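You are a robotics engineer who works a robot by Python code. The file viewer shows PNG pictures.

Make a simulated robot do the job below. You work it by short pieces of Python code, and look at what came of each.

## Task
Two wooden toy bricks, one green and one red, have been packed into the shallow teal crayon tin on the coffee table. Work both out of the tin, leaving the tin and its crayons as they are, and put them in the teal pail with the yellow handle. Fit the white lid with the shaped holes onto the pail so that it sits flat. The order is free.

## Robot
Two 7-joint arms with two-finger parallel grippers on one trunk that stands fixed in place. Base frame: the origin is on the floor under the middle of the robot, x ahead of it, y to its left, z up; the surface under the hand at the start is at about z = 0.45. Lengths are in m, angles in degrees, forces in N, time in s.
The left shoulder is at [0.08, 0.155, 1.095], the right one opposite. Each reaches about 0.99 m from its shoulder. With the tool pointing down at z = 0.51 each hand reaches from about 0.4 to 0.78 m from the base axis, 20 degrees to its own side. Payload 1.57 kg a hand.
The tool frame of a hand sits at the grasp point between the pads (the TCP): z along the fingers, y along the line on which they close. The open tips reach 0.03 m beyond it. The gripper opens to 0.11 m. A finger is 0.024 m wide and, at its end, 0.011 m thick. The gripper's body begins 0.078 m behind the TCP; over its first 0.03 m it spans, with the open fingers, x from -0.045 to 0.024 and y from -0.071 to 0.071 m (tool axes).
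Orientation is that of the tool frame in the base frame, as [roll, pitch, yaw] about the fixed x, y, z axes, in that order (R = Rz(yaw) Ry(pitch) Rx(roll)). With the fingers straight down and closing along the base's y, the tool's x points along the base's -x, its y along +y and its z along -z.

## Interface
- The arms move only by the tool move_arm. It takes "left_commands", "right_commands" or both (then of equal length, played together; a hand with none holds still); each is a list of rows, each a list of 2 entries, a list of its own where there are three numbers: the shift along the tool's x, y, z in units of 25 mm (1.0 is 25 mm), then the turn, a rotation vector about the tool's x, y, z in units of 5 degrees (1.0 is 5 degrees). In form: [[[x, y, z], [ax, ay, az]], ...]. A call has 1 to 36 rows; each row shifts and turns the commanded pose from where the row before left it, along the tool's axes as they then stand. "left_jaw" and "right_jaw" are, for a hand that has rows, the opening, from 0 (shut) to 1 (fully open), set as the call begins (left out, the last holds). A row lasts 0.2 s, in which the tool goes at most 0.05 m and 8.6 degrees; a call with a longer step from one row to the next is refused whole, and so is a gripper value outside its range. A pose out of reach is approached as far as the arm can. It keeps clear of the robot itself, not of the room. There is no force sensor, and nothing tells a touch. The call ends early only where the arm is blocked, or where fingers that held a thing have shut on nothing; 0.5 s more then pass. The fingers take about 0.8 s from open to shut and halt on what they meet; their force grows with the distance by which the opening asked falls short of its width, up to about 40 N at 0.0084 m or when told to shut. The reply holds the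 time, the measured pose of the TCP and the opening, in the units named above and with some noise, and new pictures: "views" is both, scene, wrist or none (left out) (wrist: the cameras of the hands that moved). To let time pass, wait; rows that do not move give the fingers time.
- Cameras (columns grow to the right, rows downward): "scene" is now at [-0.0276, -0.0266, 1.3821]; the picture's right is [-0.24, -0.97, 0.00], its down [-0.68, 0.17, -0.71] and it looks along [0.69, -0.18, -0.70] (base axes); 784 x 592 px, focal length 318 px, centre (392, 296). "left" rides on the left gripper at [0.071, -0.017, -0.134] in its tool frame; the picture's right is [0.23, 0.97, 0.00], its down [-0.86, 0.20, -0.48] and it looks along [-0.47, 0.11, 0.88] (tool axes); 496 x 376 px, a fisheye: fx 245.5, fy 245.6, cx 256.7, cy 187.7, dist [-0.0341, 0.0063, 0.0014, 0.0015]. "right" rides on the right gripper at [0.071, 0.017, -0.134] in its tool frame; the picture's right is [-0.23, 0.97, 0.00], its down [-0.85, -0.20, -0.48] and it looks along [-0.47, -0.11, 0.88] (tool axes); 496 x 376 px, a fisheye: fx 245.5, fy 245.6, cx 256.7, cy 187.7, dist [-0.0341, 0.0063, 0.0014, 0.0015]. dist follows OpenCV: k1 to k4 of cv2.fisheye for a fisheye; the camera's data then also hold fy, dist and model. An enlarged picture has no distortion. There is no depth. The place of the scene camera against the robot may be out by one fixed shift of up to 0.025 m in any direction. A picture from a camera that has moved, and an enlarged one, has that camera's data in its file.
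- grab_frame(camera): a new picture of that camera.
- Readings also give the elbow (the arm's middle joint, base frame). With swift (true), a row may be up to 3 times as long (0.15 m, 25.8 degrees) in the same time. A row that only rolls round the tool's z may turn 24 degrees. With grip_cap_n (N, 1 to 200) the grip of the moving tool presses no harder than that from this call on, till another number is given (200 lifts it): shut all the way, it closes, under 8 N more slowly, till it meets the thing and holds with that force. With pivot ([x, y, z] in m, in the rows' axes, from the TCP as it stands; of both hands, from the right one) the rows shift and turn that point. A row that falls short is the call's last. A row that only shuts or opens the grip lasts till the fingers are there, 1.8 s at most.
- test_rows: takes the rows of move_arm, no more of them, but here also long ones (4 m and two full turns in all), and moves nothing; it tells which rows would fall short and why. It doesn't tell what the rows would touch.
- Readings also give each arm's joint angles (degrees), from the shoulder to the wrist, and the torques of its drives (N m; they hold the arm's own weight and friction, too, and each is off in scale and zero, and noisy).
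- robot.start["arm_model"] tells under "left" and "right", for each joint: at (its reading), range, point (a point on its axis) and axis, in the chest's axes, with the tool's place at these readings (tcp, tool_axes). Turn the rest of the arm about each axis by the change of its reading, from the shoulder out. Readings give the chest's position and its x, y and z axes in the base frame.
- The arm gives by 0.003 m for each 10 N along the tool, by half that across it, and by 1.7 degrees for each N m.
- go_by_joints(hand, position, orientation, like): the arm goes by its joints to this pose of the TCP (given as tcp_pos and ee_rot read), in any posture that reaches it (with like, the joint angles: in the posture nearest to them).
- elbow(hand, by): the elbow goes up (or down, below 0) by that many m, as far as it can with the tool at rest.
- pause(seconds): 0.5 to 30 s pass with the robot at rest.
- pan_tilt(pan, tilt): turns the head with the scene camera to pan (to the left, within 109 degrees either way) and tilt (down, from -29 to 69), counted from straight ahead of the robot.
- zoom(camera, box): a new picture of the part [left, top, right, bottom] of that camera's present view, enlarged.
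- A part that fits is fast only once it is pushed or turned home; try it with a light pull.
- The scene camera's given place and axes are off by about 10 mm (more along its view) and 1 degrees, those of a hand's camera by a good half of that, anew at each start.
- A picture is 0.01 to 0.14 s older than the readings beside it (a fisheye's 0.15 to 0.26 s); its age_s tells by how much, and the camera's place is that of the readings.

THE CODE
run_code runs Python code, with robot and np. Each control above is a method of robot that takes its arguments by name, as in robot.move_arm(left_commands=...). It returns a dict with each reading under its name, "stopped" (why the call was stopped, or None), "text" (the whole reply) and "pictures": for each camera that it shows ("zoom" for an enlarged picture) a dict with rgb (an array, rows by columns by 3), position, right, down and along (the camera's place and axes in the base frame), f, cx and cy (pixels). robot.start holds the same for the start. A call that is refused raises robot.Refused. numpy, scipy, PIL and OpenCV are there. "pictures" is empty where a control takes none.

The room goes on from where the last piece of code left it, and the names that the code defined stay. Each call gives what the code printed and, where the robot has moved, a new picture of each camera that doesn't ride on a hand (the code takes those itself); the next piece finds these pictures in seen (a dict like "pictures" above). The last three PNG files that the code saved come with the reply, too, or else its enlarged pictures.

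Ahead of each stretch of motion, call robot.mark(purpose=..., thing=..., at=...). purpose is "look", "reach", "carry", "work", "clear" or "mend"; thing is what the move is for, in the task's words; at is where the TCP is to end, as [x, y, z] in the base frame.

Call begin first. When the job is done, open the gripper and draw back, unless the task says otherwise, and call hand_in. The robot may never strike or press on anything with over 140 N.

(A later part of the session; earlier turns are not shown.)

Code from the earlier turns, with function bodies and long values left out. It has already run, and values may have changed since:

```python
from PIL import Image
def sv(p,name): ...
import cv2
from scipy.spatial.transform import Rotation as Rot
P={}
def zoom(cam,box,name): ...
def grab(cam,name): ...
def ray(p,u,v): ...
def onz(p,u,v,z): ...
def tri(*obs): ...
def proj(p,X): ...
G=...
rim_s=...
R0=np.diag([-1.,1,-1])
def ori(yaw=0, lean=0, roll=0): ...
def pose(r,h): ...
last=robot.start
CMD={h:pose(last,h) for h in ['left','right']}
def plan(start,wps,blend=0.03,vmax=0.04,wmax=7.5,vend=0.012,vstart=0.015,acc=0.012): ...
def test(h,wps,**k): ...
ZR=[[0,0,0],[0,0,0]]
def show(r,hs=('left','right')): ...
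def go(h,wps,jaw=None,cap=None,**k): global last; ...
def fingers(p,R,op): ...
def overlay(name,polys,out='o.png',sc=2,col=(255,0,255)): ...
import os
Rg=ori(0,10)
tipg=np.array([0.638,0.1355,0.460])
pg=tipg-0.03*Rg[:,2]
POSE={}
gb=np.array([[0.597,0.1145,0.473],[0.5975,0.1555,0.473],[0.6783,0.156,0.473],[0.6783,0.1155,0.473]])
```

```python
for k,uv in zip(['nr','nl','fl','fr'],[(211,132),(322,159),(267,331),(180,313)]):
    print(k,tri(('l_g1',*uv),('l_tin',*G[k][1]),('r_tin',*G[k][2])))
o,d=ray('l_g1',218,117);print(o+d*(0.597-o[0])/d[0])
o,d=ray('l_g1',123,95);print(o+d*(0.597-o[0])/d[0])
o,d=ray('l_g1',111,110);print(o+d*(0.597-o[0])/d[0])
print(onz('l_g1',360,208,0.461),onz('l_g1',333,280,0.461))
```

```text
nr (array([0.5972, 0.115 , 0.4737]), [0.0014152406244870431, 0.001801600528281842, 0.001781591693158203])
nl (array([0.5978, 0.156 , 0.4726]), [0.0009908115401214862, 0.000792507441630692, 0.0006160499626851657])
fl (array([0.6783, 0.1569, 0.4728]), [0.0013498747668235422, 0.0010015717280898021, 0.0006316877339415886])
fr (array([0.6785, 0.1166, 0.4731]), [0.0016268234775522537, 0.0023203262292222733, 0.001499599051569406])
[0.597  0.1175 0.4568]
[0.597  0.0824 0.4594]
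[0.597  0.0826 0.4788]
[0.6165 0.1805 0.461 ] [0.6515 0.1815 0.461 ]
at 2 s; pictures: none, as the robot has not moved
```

```python
pg=np.array([0.638,0.1365,0.4615])-0.03*Rg[:,2]
robot.mark(purpose='reach',thing='green brick',at=pg.tolist())
go('left',[(pg,Rg)],vend=0.008)
go('left',[],jaw=0.0,cap=25)
zoom('left',[160,70,360,240],'l_g2');POSE['l_g2']=pose(last,'left')
zoom('scene',[240,280,360,400],'s_g2')
```

```text
t 3.6 stopped None
left [0.6323, 0.1351, 0.4911] [-179.8, 9.9, -179.8] 0.0518 q [-1.9, 90.0, -8.9, 77.4, -9.8, 2.7, 11.7] tau [-4.1, -22.58, -1.55, -3.53, 0.08, -0.04, 0.1] err mm [-0.5 -1.4  0.1]
t 4.8 stopped None
left [0.6327, 0.136, 0.4918] [-179.9, 9.7, -179.9] 0.0392 q [-1.8, 90.0, -8.8, 77.1, -9.8, 3.1, 11.6] tau [-3.4, -22.43, -1.29, -4.61, 0.05, 0.08, 0.08] err mm [-0.1 -0.5  0.8]
l_g2 (496, 496, 3) {'position': array([0.5397, 0.1207, 0.6098]), 'right': array([-0.2266,  0.9732, -0.0405]), 'down': array([0.7605, 0.2028, 0.6169]), 'along': array([ 0.6084,  0.109 , -0.7861]), 'f': np.float64(517.2), 'cx': np.float64(238.4), 'cy': np.float64(334.4), 'age_s': np.float64(0.232)}
s_g2 (592, 784, 3) {'position': array([-0.0273, -0.0272,  1.3821]), 'right': array([-0.2446, -0.9696,  0.0009]), 'down': array([-0.6798,  0.1708, -0.7132]), 'along': array([ 0.6914, -0.175 , -0.7009]), 'f': np.float64(1570.2), 'cx': np.float64(845.9), 'cy': np.float64(78.9), 'age_s': np.float64(0.033)}
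at 5 s; pictures: scene, l_g2.png, s_g2.png
```

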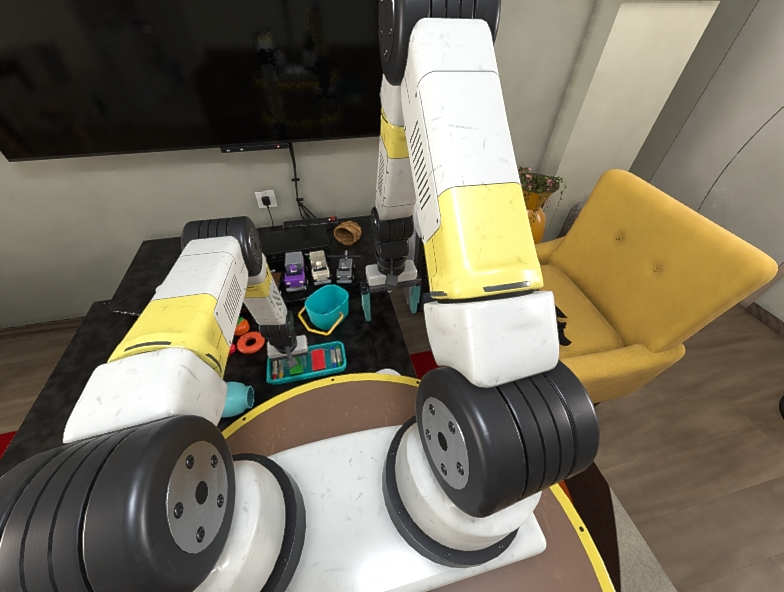

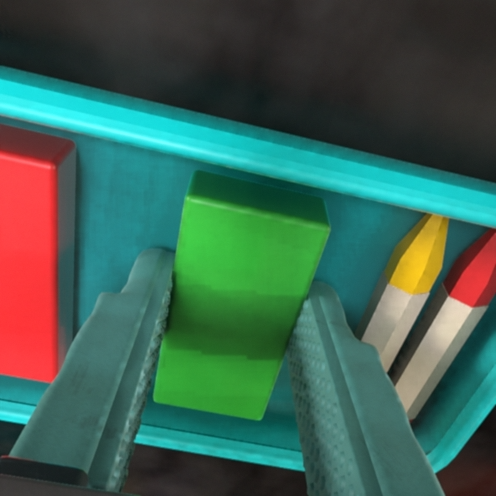

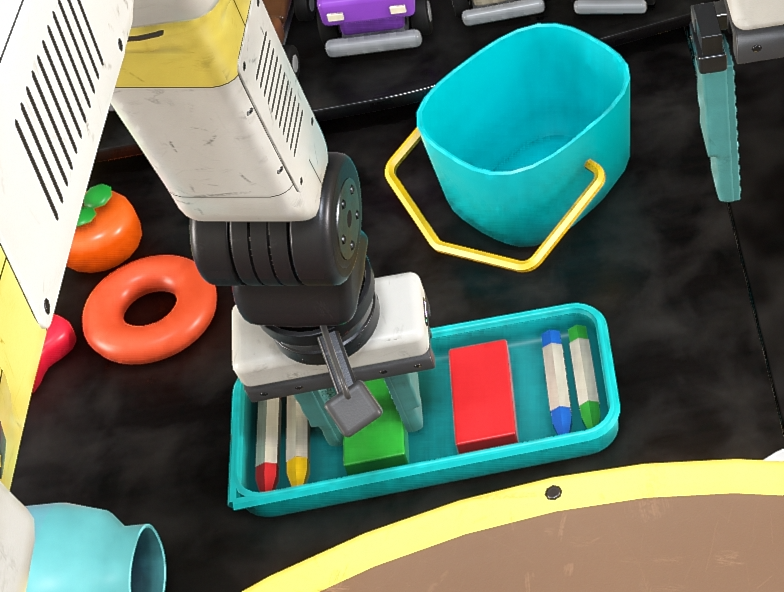

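```python
Rp=ori(-12,30); tipp=np.array([0.838,-0.005,0.478]); pp=tipp-0.03*Rp[:,2]
robot.mark(purpose='carry',thing='green brick',at=pp.tolist())
w=[(pg+[0,0,0.125],Rg),(pp+[0,0,0.125],Rp)]
print(test('left',w,blend=0.07))
go('left',w,blend=0.07,vstart=0.01)
zoom('left',[120,40,400,270],'l_p1');POSE['l_p1']=pose(last,'left')
zoom('scene',[240,260,380,400],'s_p1')
```

```text
(11, 'every row is in reach')
t 7.8 stopped None
left [0.8232, -0.0015, 0.6296] [-179.9, 29.8, 168.0] 0.0392 q [-11.5, 86.5, -6.8, 58.2, -11.0, 7.0, 8.9] tau [-4.61, -26.07, -0.48, -8.34, 0.05, -0.32, 0.15] err mm [-0.1  0.4  0.6]
l_p1 (496, 496, 3) {'position': array([0.6927, 0.01  , 0.71  ]), 'right': array([ 0.0116,  0.9933, -0.1148]), 'down': array([0.5322, 0.091 , 0.8416]), 'along': array([ 0.8465, -0.0709, -0.5277]), 'f': np.float64(319.1), 'cx': np.float64(239.9), 'cy': np.float64(315.0), 'age_s': np.float64(0.23)}
s_p1 (592, 784, 3) {'position': array([-0.0271, -0.0276,  1.3821]), 'right': array([-0.2446, -0.9696,  0.0006]), 'down': array([-0.6799,  0.1711, -0.7131]), 'along': array([ 0.6913, -0.1749, -0.7011]), 'f': np.float64(1345.9), 'cx': np.float64(738.7), 'cy': np.float64(152.2), 'age_s': np.float64(0.031)}
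at 8 s; pictures: scene, l_p1.png, s_p1.png
```

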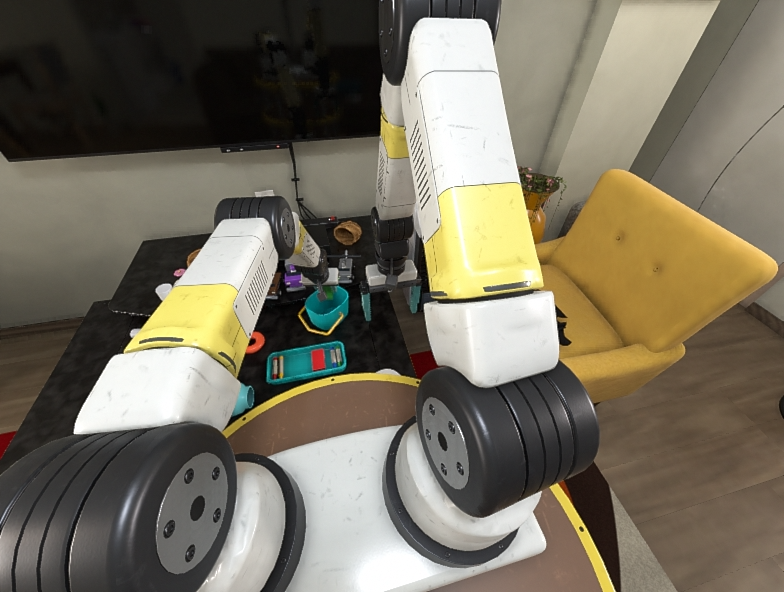

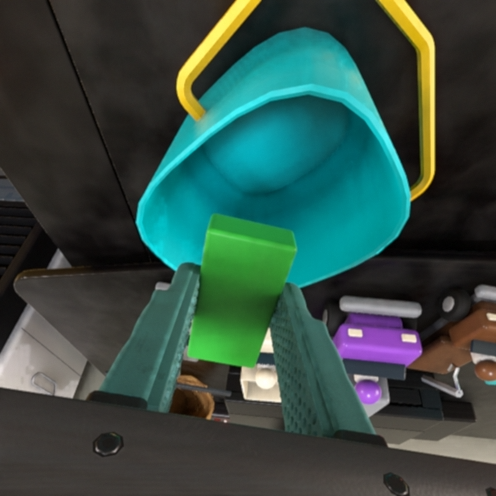

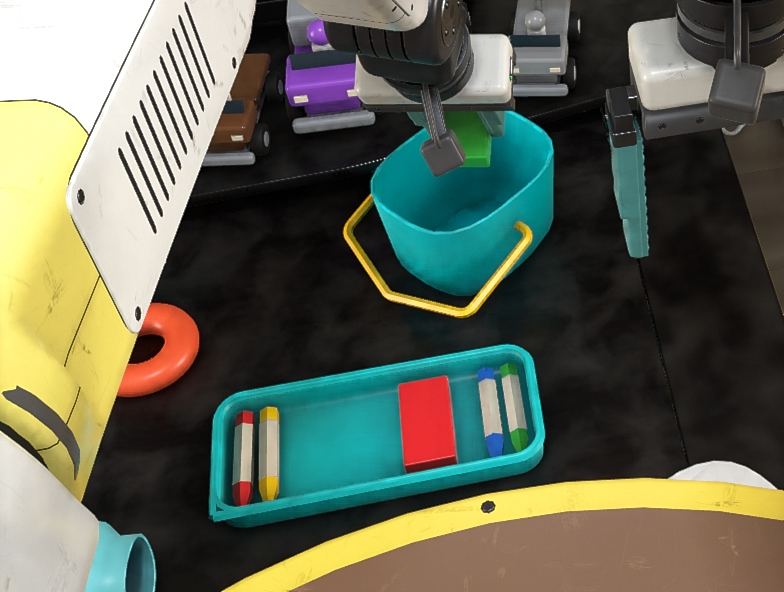

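```python
zoom('left',[165,45,385,185],'l_p2');POSE['l_p2']=pose(last,'left')
from scipy.optimize import least_squares
def sell(c,A,B,n,ang,z,N=120):
    t=np.linspace(0,2*np.pi,N,endpoint=False)
    a=A*np.sign(np.cos(t))*np.abs(np.cos(t))**(2/n);b=B*np.sign(np.sin(t))*np.abs(np.sin(t))**(2/n)
    ca,sa=np.cos(np.radians(ang)),np.sin(np.radians(ang))
    return np.c_[c[0]+ca*a-sa*b,c[1]+sa*a+ca*b,np.full(N,z)]
def sres(pts,c,A,B,n,ang):
    ca,sa=np.cos(np.radians(ang)),np.sin(np.radians(ang));d=pts[:,:2]-c
    a=d@[ca,sa];b=d@[-sa,ca];f=(np.abs(a/A)**n+np.abs(b/B)**n)**(1/n)
    return np.hypot(a,b)*(1-1/f)
rim_l1=[(136,220),(140,201),(160,174),(190,147),(230,116),(268,93),(308,84),(345,92),(372,112),(392,146),(407,182),(411,205),(408,220),(397,238),(375,257),(340,273),(305,287),(170,267),(145,245)]
rim_l0=[(232,213),(195,212),(158,224),(110,251),(77,279),(70,303),(76,328)]
def f(x):
    r=[]
    for n,L,w in [('l_p1',rim_l1,1),('l_pail',rim_l0,0.7),('s_pail',rim_s,0.2)]:
        r.append(w*sres(np.array([onz(n,u,v,x[6]) for u,v in L]),x[:2],*x[2:6]))
    return np.concatenate(r)*1000
s=least_squares(f,[0.835,0,0.063,0.079,2.8,39,0.55],x_scale=[.01,.01,.01,.01,1,10,.01]);print(s.x,np.round(s.fun,1));pail=s.x
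overlay('l_p2',[sell(pail[:2],*pail[2:]),sell(pail[:2],pail[2]*.9,pail[3]*.9,pail[4],pail[5],0.453)],'o1.png')
```

```text
l_p2 (496, 496, 3) {'position': array([0.6927, 0.01  , 0.71  ]), 'right': array([ 0.0116,  0.9933, -0.1148]), 'down': array([0.5322, 0.091 , 0.8416]), 'along': array([ 0.8465, -0.0709, -0.5277]), 'f': np.float64(435.1), 'cx': np.float64(198.5), 'cy': np.float64(415.5), 'age_s': np.float64(0.23)}
[ 0.8361  0.0047  0.0639  0.0822  2.9828 38.2784  0.5557] [ 0.4  0.6  0.8  1.1  1.4  2.4  2.   0.8  0.2 -0.4 -0.1  0.2  0.2  0.2
  0.9 -0.2  1.2 -0.8  0.6 -5.7 -3.3 -2.4 -2.9 -1.7  0.1  2.6 -1.5 -1.6
 -1.8 -1.7 -2.2 -2.3 -1.9 -1.4 -1.1 -0.5  0.2  0.9  1.2  1.3  1.3  1.1
  0.8  0.2 -0.1 -0.3 -1.1]
at 8 s; pictures: l_p2.png, o1.png
```

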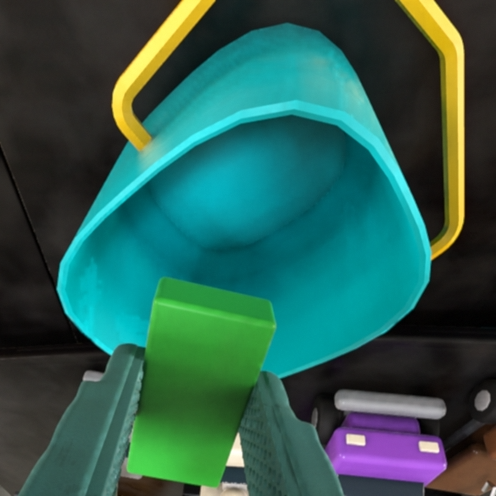

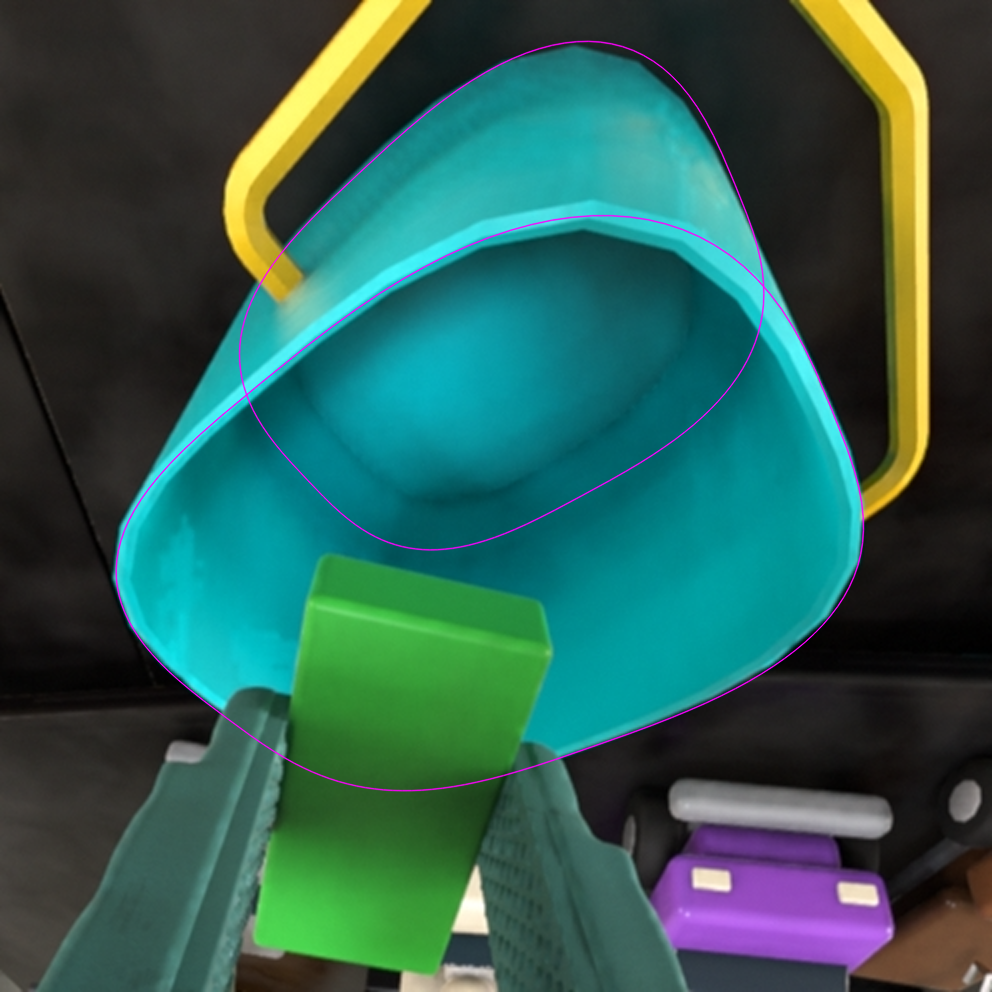

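```python
tipp=np.array([0.836,0.003,0.481]); pp=tipp-0.03*Rp[:,2]
robot.mark(purpose='carry',thing='green brick',at=pp.tolist())
w=[(pp,Rp)]
print(test('left',w))
go('left',w,vend=0.007,vmax=0.03)
zoom('left',[110,40,400,280],'l_p3');POSE['l_p3']=pose(last,'left')
zoom('scene',[270,260,380,345],'s_p3')
zoom('right',[290,130,400,235],'r_p3')
```

```text
(6, 'every row is in reach')
t 9.5 stopped None
left [0.8195, 0.0064, 0.508] [-179.9, 29.8, 168.1] 0.0392 q [-6.5, 109.0, -3.3, 28.5, -11.9, 14.0, 4.7] tau [-3.91, -23.81, -1.28, -9.23, 0.03, -0.25, 0.15] err mm [-1.8  0.3  1. ]
l_p3 (496, 496, 3) {'position': array([0.6905, 0.0192, 0.5887]), 'right': array([ 0.0123,  0.9933, -0.1149]), 'down': array([0.5327, 0.0907, 0.8414]), 'along': array([ 0.8462, -0.0715, -0.528 ]), 'f': np.float64(304.2), 'cx': np.float64(251.8), 'cy': np.float64(304.1), 'age_s': np.float64(0.212)}
s_p3 (592, 784, 3) {'position': array([-0.0272, -0.0276,  1.3821]), 'right': array([-0.2446, -0.9696,  0.0007]), 'down': array([-0.6799,  0.171 , -0.7131]), 'along': array([ 0.6914, -0.1749, -0.701 ]), 'f': np.float64(2216.8), 'cx': np.float64(858.6), 'cy': np.float64(250.7), 'age_s': np.float64(0.046)}
r_p3 (496, 496, 3) {'position': array([ 0.4582, -0.1432,  0.9326]), 'right': array([ 0.2278,  0.9737, -0.0003]), 'down': array([ 0.856 , -0.2001,  0.4767]), 'along': array([ 0.464 , -0.1089, -0.8791]), 'f': np.float64(900.6), 'cx': np.float64(-123.1), 'cy': np.float64(271.2), 'age_s': np.float64(0.161)}
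at 9 s; pictures: scene, l_p3.png, s_p3.png, r_p3.png
```

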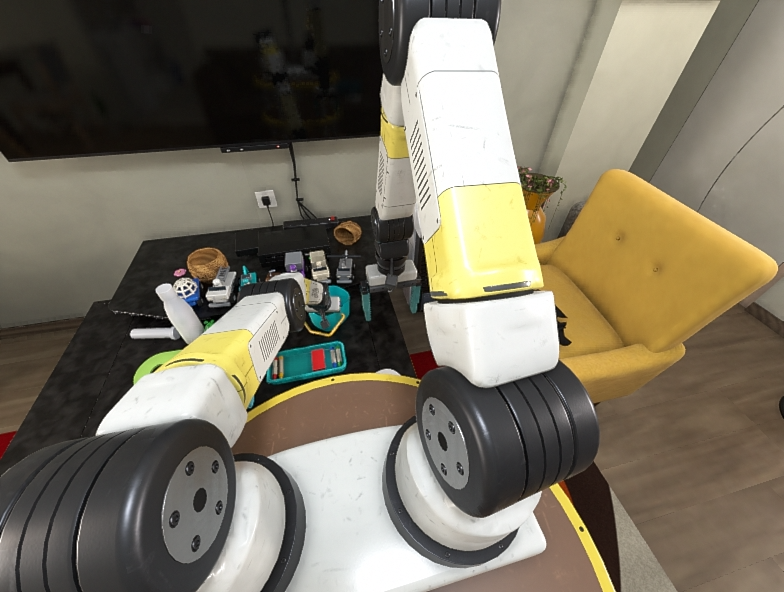

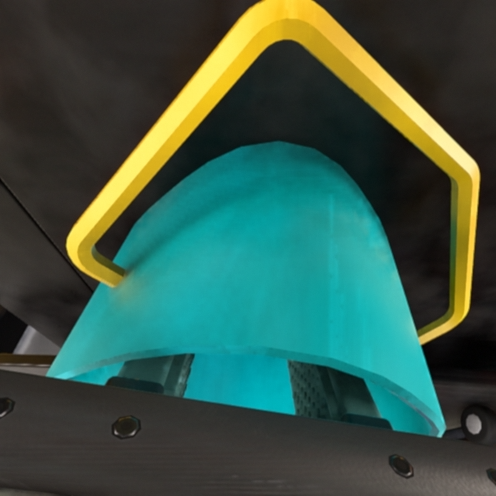

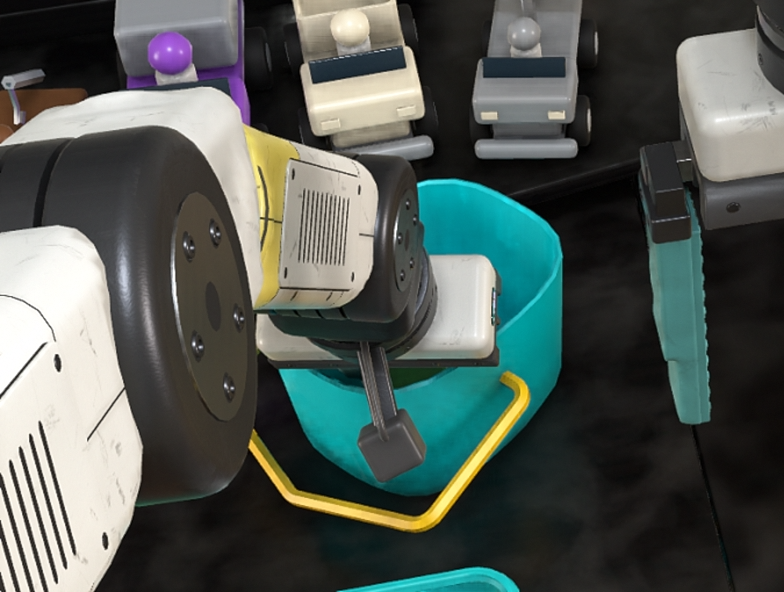

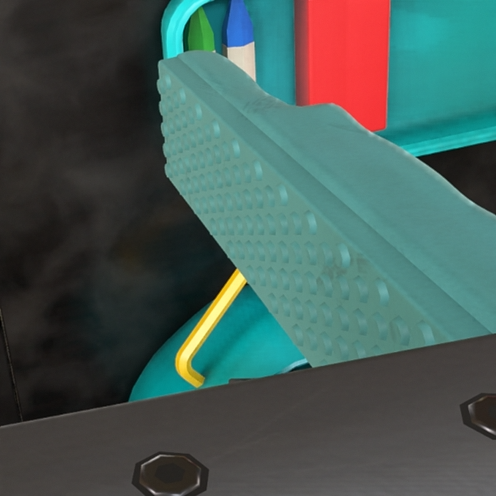

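```python
print('spray',onz(seen['scene'],195,338,0.452))
def go2(lw,rw,lj=None,rj=None,ldelay=0,rdelay=0,lk={},rk={},dry=False):
    global last
    lr,lp=plan(CMD['left'],lw,**lk);rr,rp=plan(CMD['right'],rw,**rk)
    lr=[ZR]*ldelay+lr;rr=[ZR]*rdelay+rr;lp=[CMD['left']]*ldelay+lp;rp=[CMD['right']]*rdelay+rp
    n=max(len(lr),len(rr));lp+=[lp[-1]]*(n-len(lr));rp+=[rp[-1]]*(n-len(rr));lr+=[ZR]*(n-len(lr));rr+=[ZR]*(n-len(rr))
    if dry:
        for a,b in zip(lp,rp):
            A=np.array([a[0]-t*a[1][:,2] for t in np.linspace(-.03,.25,8)]);B=np.array([b[0]-t*b[1][:,2] for t in np.linspace(-.03,.25,8)])
            print(a[0],b[0],round(np.linalg.norm(A[:,None]-B[None],axis=2).min(),3))
        print(robot.test_rows(left_commands=lr,right_commands=rr)['text']);return
    a=dict(left_commands=lr,right_commands=rr)
    if lj is not None:a['left_jaw']=lj/0.11
    if rj is not None:a['right_jaw']=rj/0.11
    last=robot.move_arm(**a)
    for h,p in (('left',lp),('right',rp)): CMD[h]=p[-1] if not last['stopped'] else pose(last,h)
    show(last)
Rr_=ori(0,20); pr=np.array([0.638,0.0605,0.4635])-0.03*Rr_[:,2]
park=(np.array([0.69,0.29,0.66]),ori(-45,38))
lw=[(pp+[0,0,0.14],Rp),park]; rw=[(pr+[0,0,0.12],Rr_),(pr+[0,0,0.05],Rr_)]
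go2(lw,rw,rdelay=6,lk=dict(blend=0.04),rk=dict(blend=0.06),dry=True)
```

```text
spray [0.8533 0.4959 0.452 ]
[0.8213 0.0061 0.5209] [ 0.5289 -0.1612  0.7986] 0.259
[0.8213 0.0061 0.5459] [ 0.5289 -0.1612  0.7986] 0.258
[0.8213 0.0061 0.5821] [ 0.5289 -0.1612  0.7986] 0.258
[0.8208 0.0072 0.6191] [ 0.5289 -0.1612  0.7986] 0.258
[0.8113 0.0279 0.6459] [ 0.5289 -0.1612  0.7986] 0.273
[0.7958 0.0613 0.6495] [ 0.5289 -0.1612  0.7986] 0.302
[0.7803 0.0949 0.6511] [ 0.5335 -0.151   0.79  ] 0.324
[0.7647 0.1285 0.6526] [ 0.5417 -0.1326  0.7745] 0.334
[0.7491 0.1622 0.6541] [ 0.5535 -0.106   0.752 ] 0.33
[0.7336 0.1958 0.6557] [ 0.5657 -0.0787  0.729 ] 0.322
[0.718  0.2294 0.6572] [ 0.5778 -0.0514  0.7061] 0.311
[0.704  0.2597 0.6586] [ 0.59   -0.0242  0.6831] 0.298
[0.6947 0.2799 0.6595] [0.6022 0.0031 0.6601] 0.282
[0.69 0.29 0.66] [0.6141 0.03   0.6365] 0.261
[0.69 0.29 0.66] [0.624  0.0521 0.6078] 0.24
[0.69 0.29 0.66] [0.6277 0.0605 0.5756] 0.236
[0.69 0.29 0.66] [0.6277 0.0605 0.553 ] 0.238
[0.69 0.29 0.66] [0.6277 0.0605 0.5417] 0.24
every row is in reach
at 9 s; pictures: scene
```

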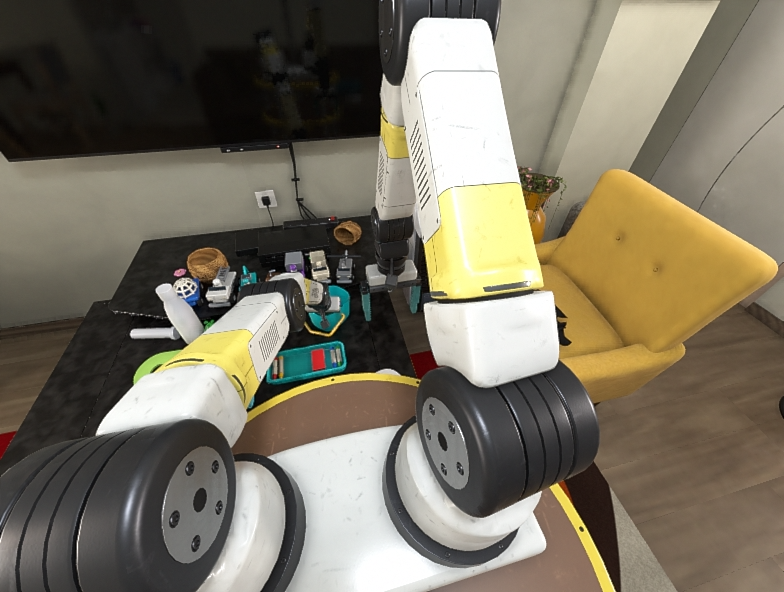

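```python
park=(np.array([0.69,0.29,0.64]),ori(-55,40))
robot.mark(purpose='clear',thing='green brick',at=(pp+[0,0,0.12]).tolist())
go('left',[],jaw=0.053)
go('left',[(pp+[0,0,0.12],Rp)],vend=0.02)
zoom('left',[165,45,385,200],'l_p4');POSE['l_p4']=pose(last,'left')
robot.mark(purpose='reach',thing='red brick',at=pr.tolist())
go2([park],rw,rdelay=3,rk=dict(blend=0.06),lj=0.11,rj=0.052)
zoom('right',[160,70,360,240],'r_r1');POSE['r_r1']=pose(last,'right')
rb=np.array([[0.597,0.0405,0.474],[0.597,0.081,0.474],[0.6785,0.081,0.474],[0.6785,0.0405,0.474]])
overlay('r_r1',fingers(*pose(last,'right'),last['right_opening'])+[rb]+fingers(pr,Rr_,last['right_opening'])[::2],'o1.png')
os.remove('r_r1.png')
grab('left','l_park')
```

```text
t 10.2 stopped None
left [0.8195, 0.0065, 0.5079] [-179.9, 29.7, 168.1] 0.0531 q [-6.5, 109.0, -3.2, 28.2, -11.9, 14.2, 4.6] tau [-4.42, -24.25, -0.94, -8.35, 0.13, -0.33, 0.21] err mm [-1.8  0.4  0.9]
t 11.7 stopped None
left [0.8198, 0.006, 0.6274] [-179.9, 29.7, 168.1] 0.0531 q [-10.7, 86.2, -6.5, 59.2, -10.8, 6.3, 8.0] tau [-4.08, -24.84, -1.06, -7.37, 0.08, -0.37, 0.09] err mm [-1.5 -0.1  0.4]
l_p4 (496, 496, 3) {'position': array([0.6903, 0.0178, 0.7076]), 'right': array([ 0.011 ,  0.9933, -0.1154]), 'down': array([0.5341, 0.0917, 0.8404]), 'along': array([ 0.8453, -0.0709, -0.5296]), 'f': np.float64(435.1), 'cx': np.float64(198.5), 'cy': np.float64(401.0), 'age_s': np.float64(0.211)}
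t 15.7 stopped None
left [0.6909, 0.2894, 0.6399] [179.9, 40.1, 124.8] 0.1099 q [61.0, 93.9, 58.0, 73.4, -51.0, 34.8, -68.8] tau [-3.14, -20.14, 5.32, -0.21, 0.64, 0.02, 0.18] err mm [ 0.9 -0.6 -0.1]
right [0.6261, 0.0598, 0.5396] [-179.9, 20.0, -179.8] 0.0526 q [-32.7, 89.7, -17.6, 83.0, 11.7, -4.9, 21.1] tau [-3.79, -25.49, -2.88, -4.54, 0.03, -0.45, 0.01] err mm [-1.6 -0.7 -2.1]
r_r1 (496, 496, 3) {'position': array([0.5143, 0.0782, 0.6429]), 'right': array([0.2127, 0.9742, 0.0754]), 'down': array([ 0.6394, -0.1971,  0.7432]), 'along': array([ 0.7388, -0.1098, -0.6649]), 'f': np.float64(517.2), 'cx': np.float64(238.4), 'cy': np.float64(334.4), 'age_s': np.float64(0.173)}
at 16 s; pictures: scene, l_p4.png, o1.png, l_park.png
```

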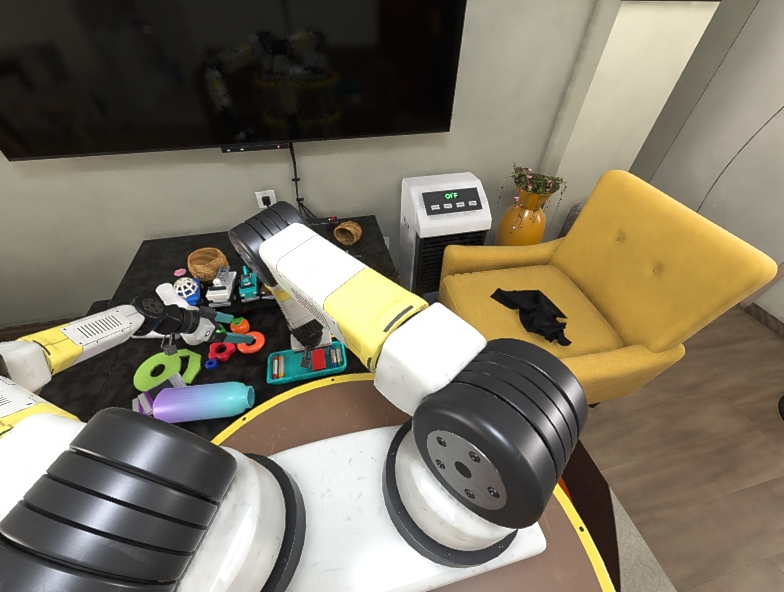

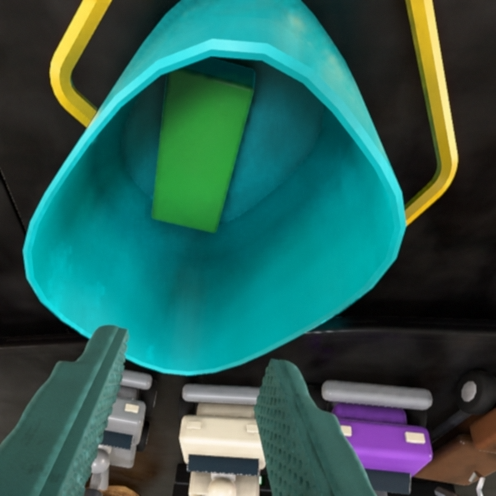

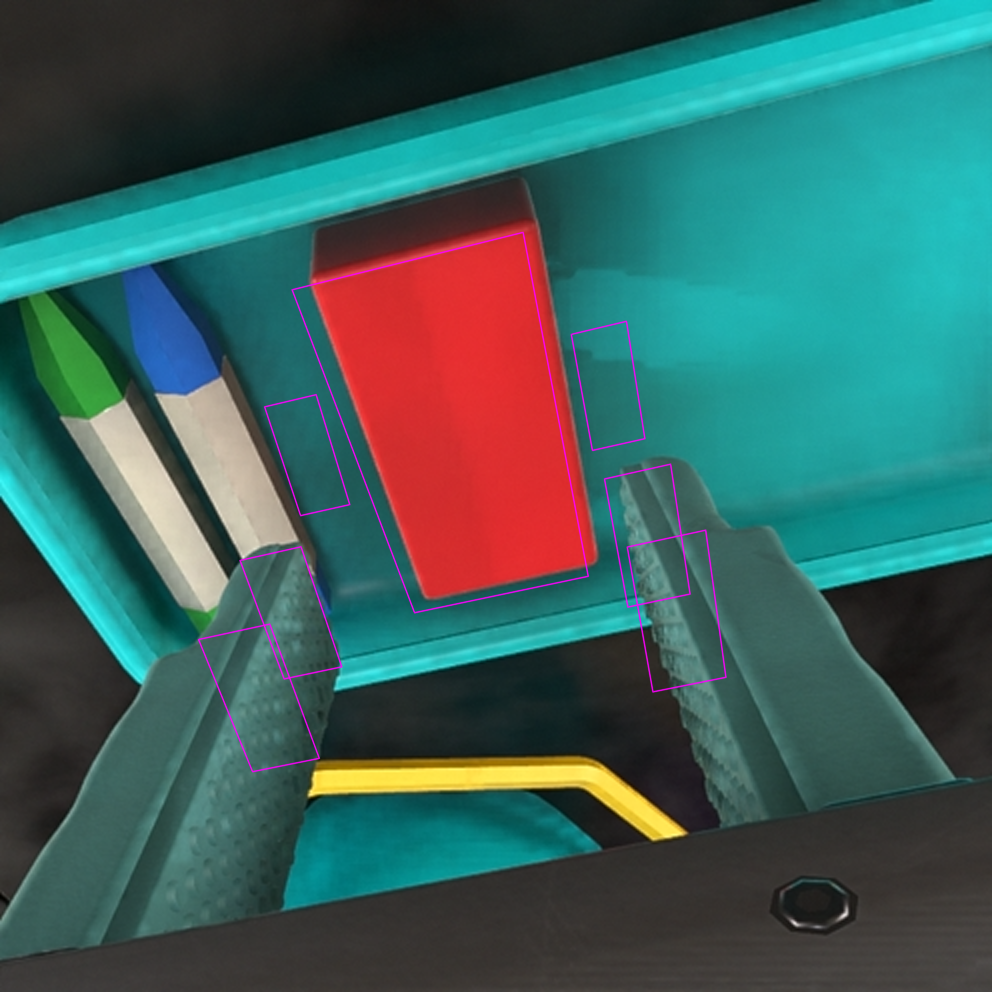

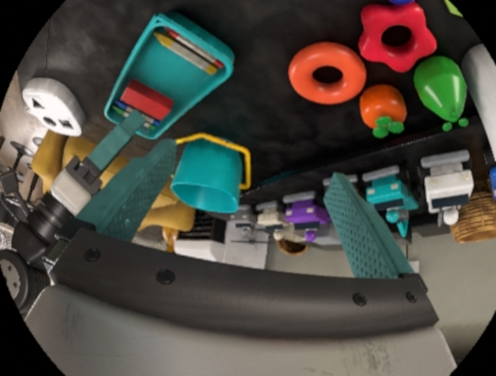

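```python
POSE['l_park']=pose(last,'left')
zoom('left',[160,125,265,225],'lk_pail');POSE['lk_pail']=pose(last,'left')
pr=np.array([0.638,0.063,0.4645])-0.03*Rr_[:,2]
robot.mark(purpose='reach',thing='red brick',at=pr.tolist())
go('right',[(pr,Rr_)],vend=0.008)
go('right',[],jaw=0.0,cap=25)
zoom('right',[160,70,360,240],'r_r2');POSE['r_r2']=pose(last,'right')
zoom('left',[90,60,190,160],'lk_r')
```

```text
lk_pail (496, 496, 3) {'position': array([0.595 , 0.396 , 0.6953]), 'right': array([ 0.6993,  0.7001, -0.1442]), 'down': array([ 0.3588, -0.1693,  0.9179]), 'along': array([ 0.6181, -0.6937, -0.3697]), 'f': np.float64(1068.7), 'cx': np.float64(458.8), 'cy': np.float64(309.8), 'age_s': np.float64(0.224)}
t 17.0 stopped None
right [0.6267, 0.0645, 0.4908] [-179.9, 20.0, -179.9] 0.0526 q [-32.1, 97.2, -18.3, 74.7, 12.8, -3.9, 21.8] tau [-4.14, -24.81, -3.2, -4.59, 0.12, -0.34, 0.06] err mm [-1.   1.5 -1.9]
t 18.4 stopped None
right [0.6276, 0.064, 0.4916] [180.0, 20.0, 179.9] 0.0391 q [-31.8, 97.0, -18.0, 74.8, 12.6, -3.9, 21.6] tau [-3.98, -23.64, -2.87, -3.54, 0.08, -0.18, 0.05] err mm [-0.1  1.  -1.1]
r_r2 (496, 496, 3) {'position': array([0.5153, 0.0815, 0.5935]), 'right': array([0.2124, 0.9739, 0.0796]), 'down': array([ 0.6414, -0.2004,  0.7406]), 'along': array([ 0.7372, -0.1063, -0.6672]), 'f': np.float64(517.2), 'cx': np.float64(238.4), 'cy': np.float64(334.4), 'age_s': np.float64(0.154)}
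lk_r (496, 496, 3) {'position': array([0.5949, 0.3961, 0.6952]), 'right': array([ 0.6992,  0.7002, -0.1443]), 'down': array([ 0.3589, -0.1692,  0.9179]), 'along': array([ 0.6183, -0.6936, -0.3697]), 'f': np.float64(742.2), 'cx': np.float64(704.0), 'cy': np.float64(560.5), 'age_s': np.float64(0.239)}
at 18 s; pictures: scene, lk_pail.png, r_r2.png, lk_r.png
```

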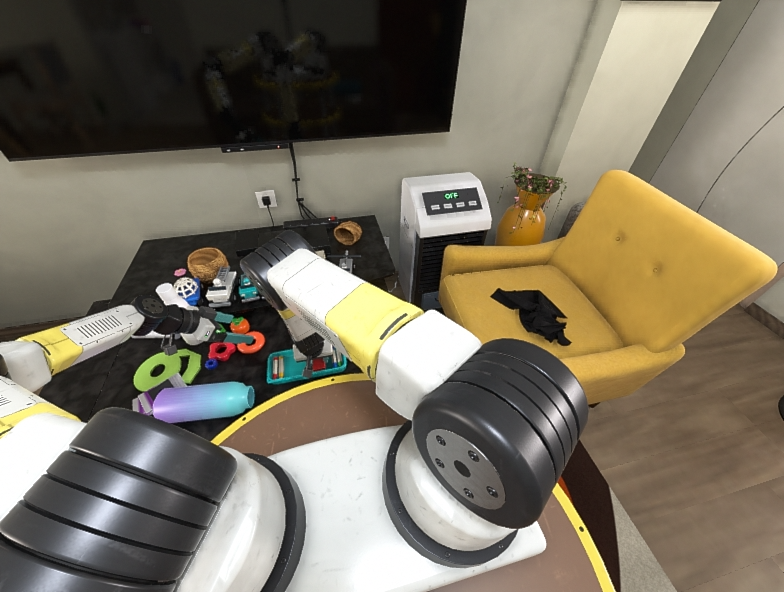

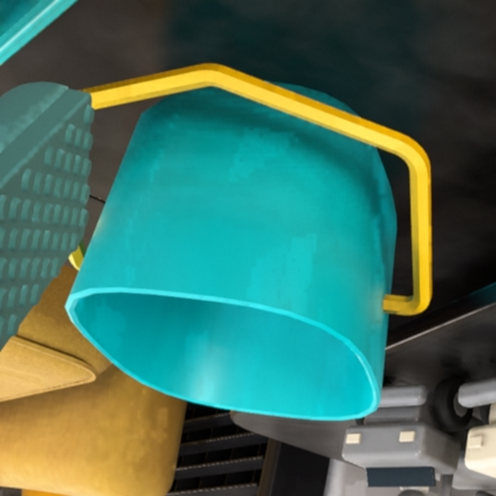

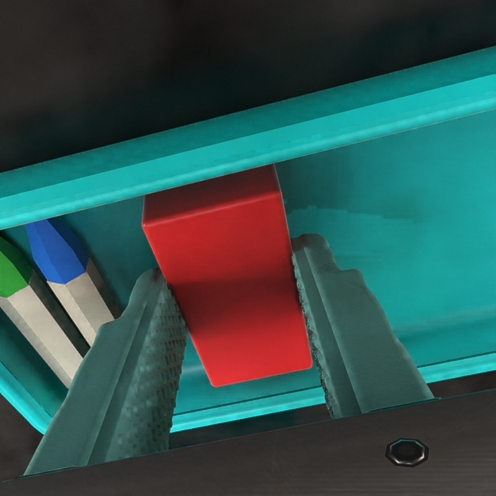

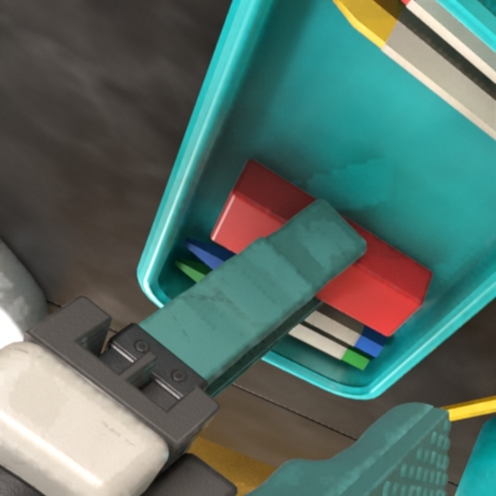

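```python
gt=np.array([onz('l_p4',u,v,0.476) for u,v in [(169,70),(253,89),(217,232),(151,217)]]);print(gt,gt.mean(0))
Rq=ori(5,30); tipq=np.array([0.836,0.002,0.495]); pq=tipq-0.03*Rq[:,2]
robot.mark(purpose='carry',thing='red brick',at=pq.tolist())
w=[(pr+[0,0,0.125],Rr_),(pq+[0,0,0.11],Rq)]
print(test('right',w+[(pq,Rq)],blend=0.07))
go('right',w,blend=0.07,vstart=0.01)
zoom('right',[130,40,370,210],'r_p1');POSE['r_p1']=pose(last,'right')
zoom('left',[140,125,280,260],'lk_p1')
```

```text
[[ 0.7777 -0.0237  0.476 ]
 [ 0.784   0.0153  0.476 ]
 [ 0.862   0.0005  0.476 ]
 [ 0.8544 -0.0401  0.476 ]] [ 0.8195 -0.012   0.476 ]
(12, 'every row is in reach')
t 21.5 stopped None
right [0.8209, 0.0005, 0.6303] [179.9, 30.1, -174.9] 0.0391 q [-16.9, 87.3, -15.1, 58.9, 2.3, 6.7, 10.0] tau [-4.98, -28.93, -1.84, -7.61, -0.06, -0.82, -0.01] err mm [-0.2 -0.2 -0.7]
r_p1 (496, 496, 3) {'position': array([0.6912, 0.0064, 0.7107]), 'right': array([0.1093, 0.9875, 0.1138]), 'down': array([ 0.5162, -0.1543,  0.8424]), 'along': array([ 0.8495, -0.0334, -0.5266]), 'f': np.float64(389.4), 'cx': np.float64(265.1), 'cy': np.float64(382.6), 'age_s': np.float64(0.185)}
lk_p1 (496, 496, 3) {'position': array([0.5949, 0.396 , 0.6952]), 'right': array([ 0.6992,  0.7002, -0.1443]), 'down': array([ 0.3589, -0.1692,  0.9179]), 'along': array([ 0.6182, -0.6937, -0.3697]), 'f': np.float64(778.2), 'cx': np.float64(419.1), 'cy': np.float64(229.7), 'age_s': np.float64(0.237)}
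at 21 s; pictures: scene, r_p1.png, lk_p1.png
```

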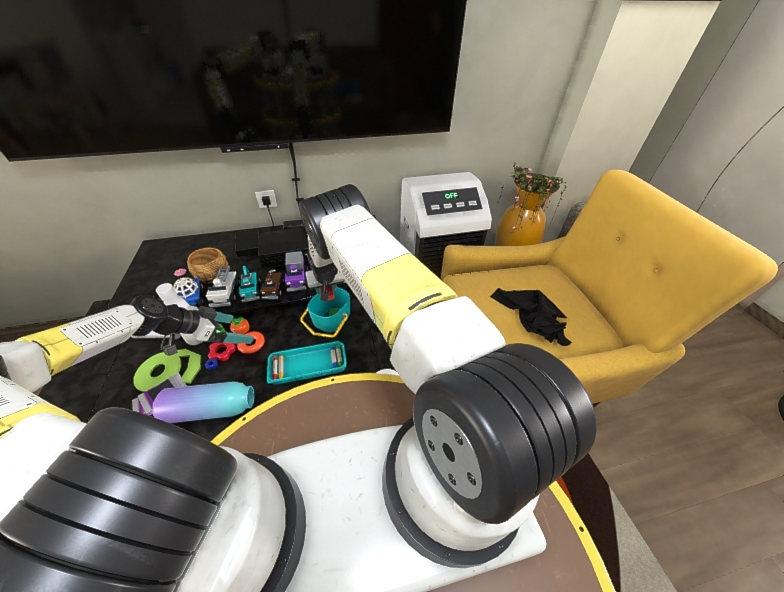

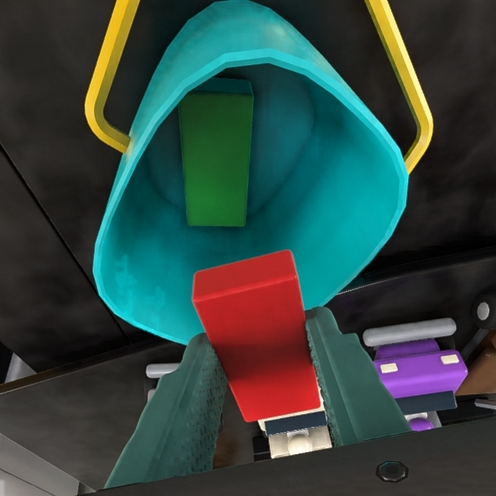

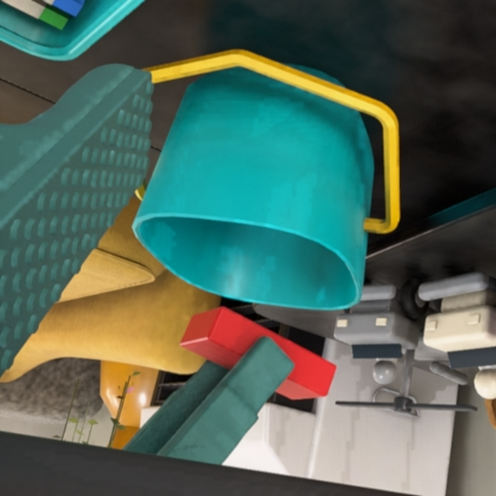

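```python
zoom('scene',[280,272,370,340],'s_pail2')
Image.fromarray((P['s_pail2']['rgb']//2+P['s_pail']['rgb']//2)).save('o2.png')
overlay('r_p1',[sell(pail[:2],*pail[2:]),gt],'o1.png')
```

```text
s_pail2 (592, 784, 3) {'position': array([-0.0272, -0.0251,  1.3821]), 'right': array([-0.2446, -0.9696,  0.0024]), 'down': array([-0.6799,  0.1698, -0.7134]), 'along': array([ 0.6913, -0.1761, -0.7007]), 'f': np.float64(2771.0), 'cx': np.float64(975.3), 'cy': np.float64(208.9), 'age_s': np.float64(0.037)}
at 21 s; pictures: s_pail2.png, o2.png, o1.png
```

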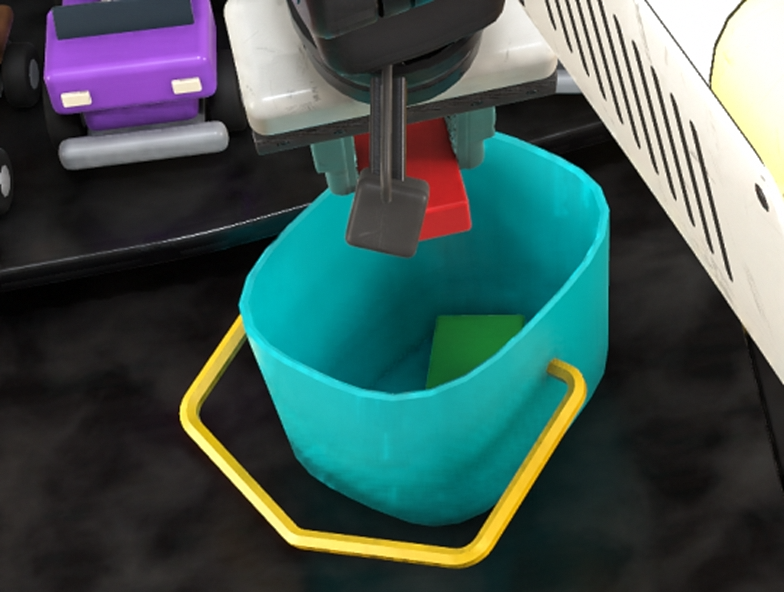

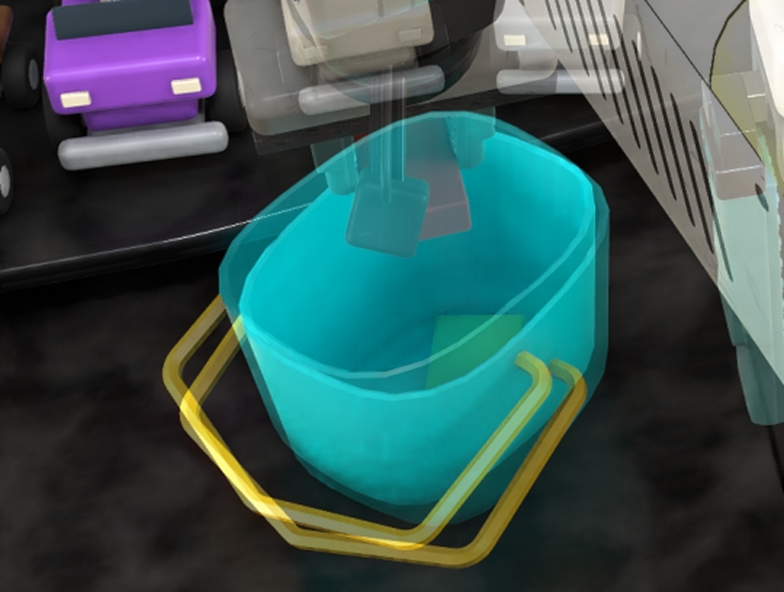

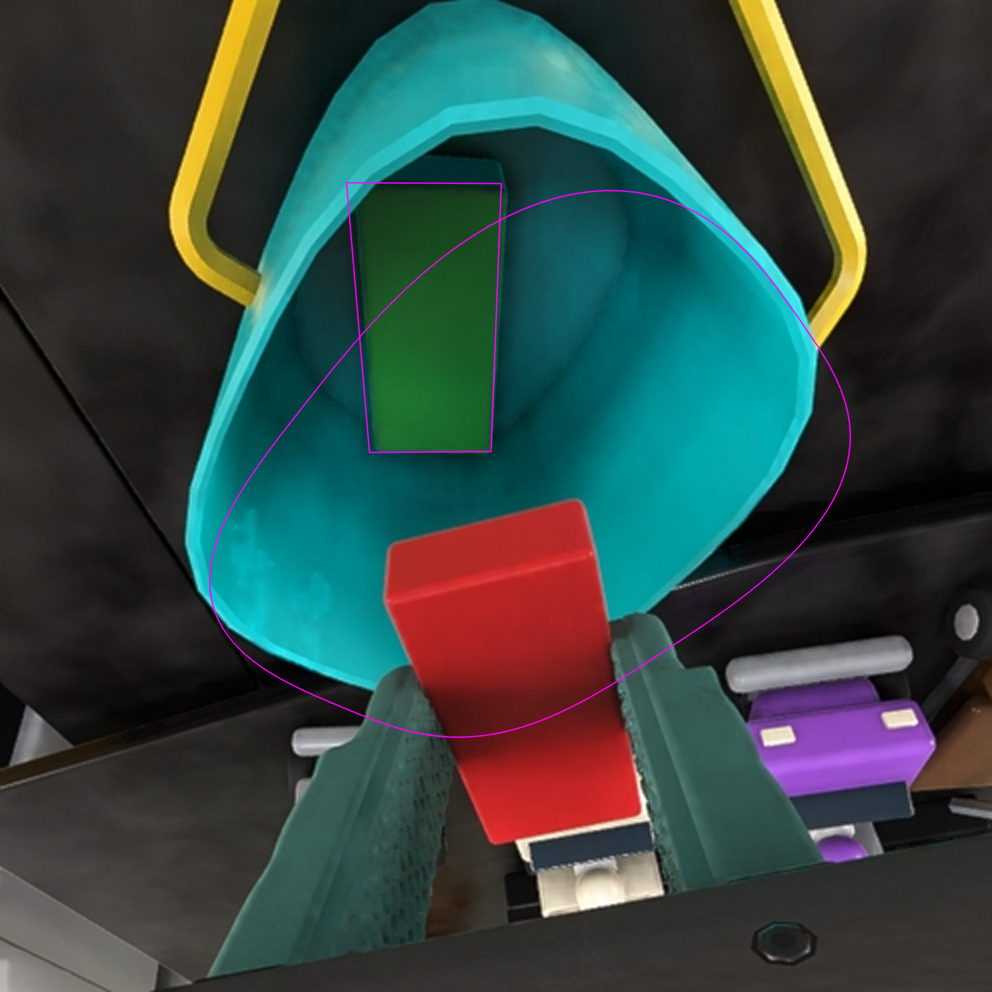

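```python
def big(name,out,box=None,sc=2,grid=20):
    im=P[name]['rgb']
    if box is None: box=(0,0,im.shape[1],im.shape[0])
    c=cv2.resize(im[box[1]:box[3],box[0]:box[2]],None,fx=sc,fy=sc,interpolation=cv2.INTER_CUBIC)
    Image.fromarray(c).save(out)
big('l_p4','o1.png');big('lk_pail','o2.png')
```

```text
at 21 s; pictures: o1.png, o2.png
```

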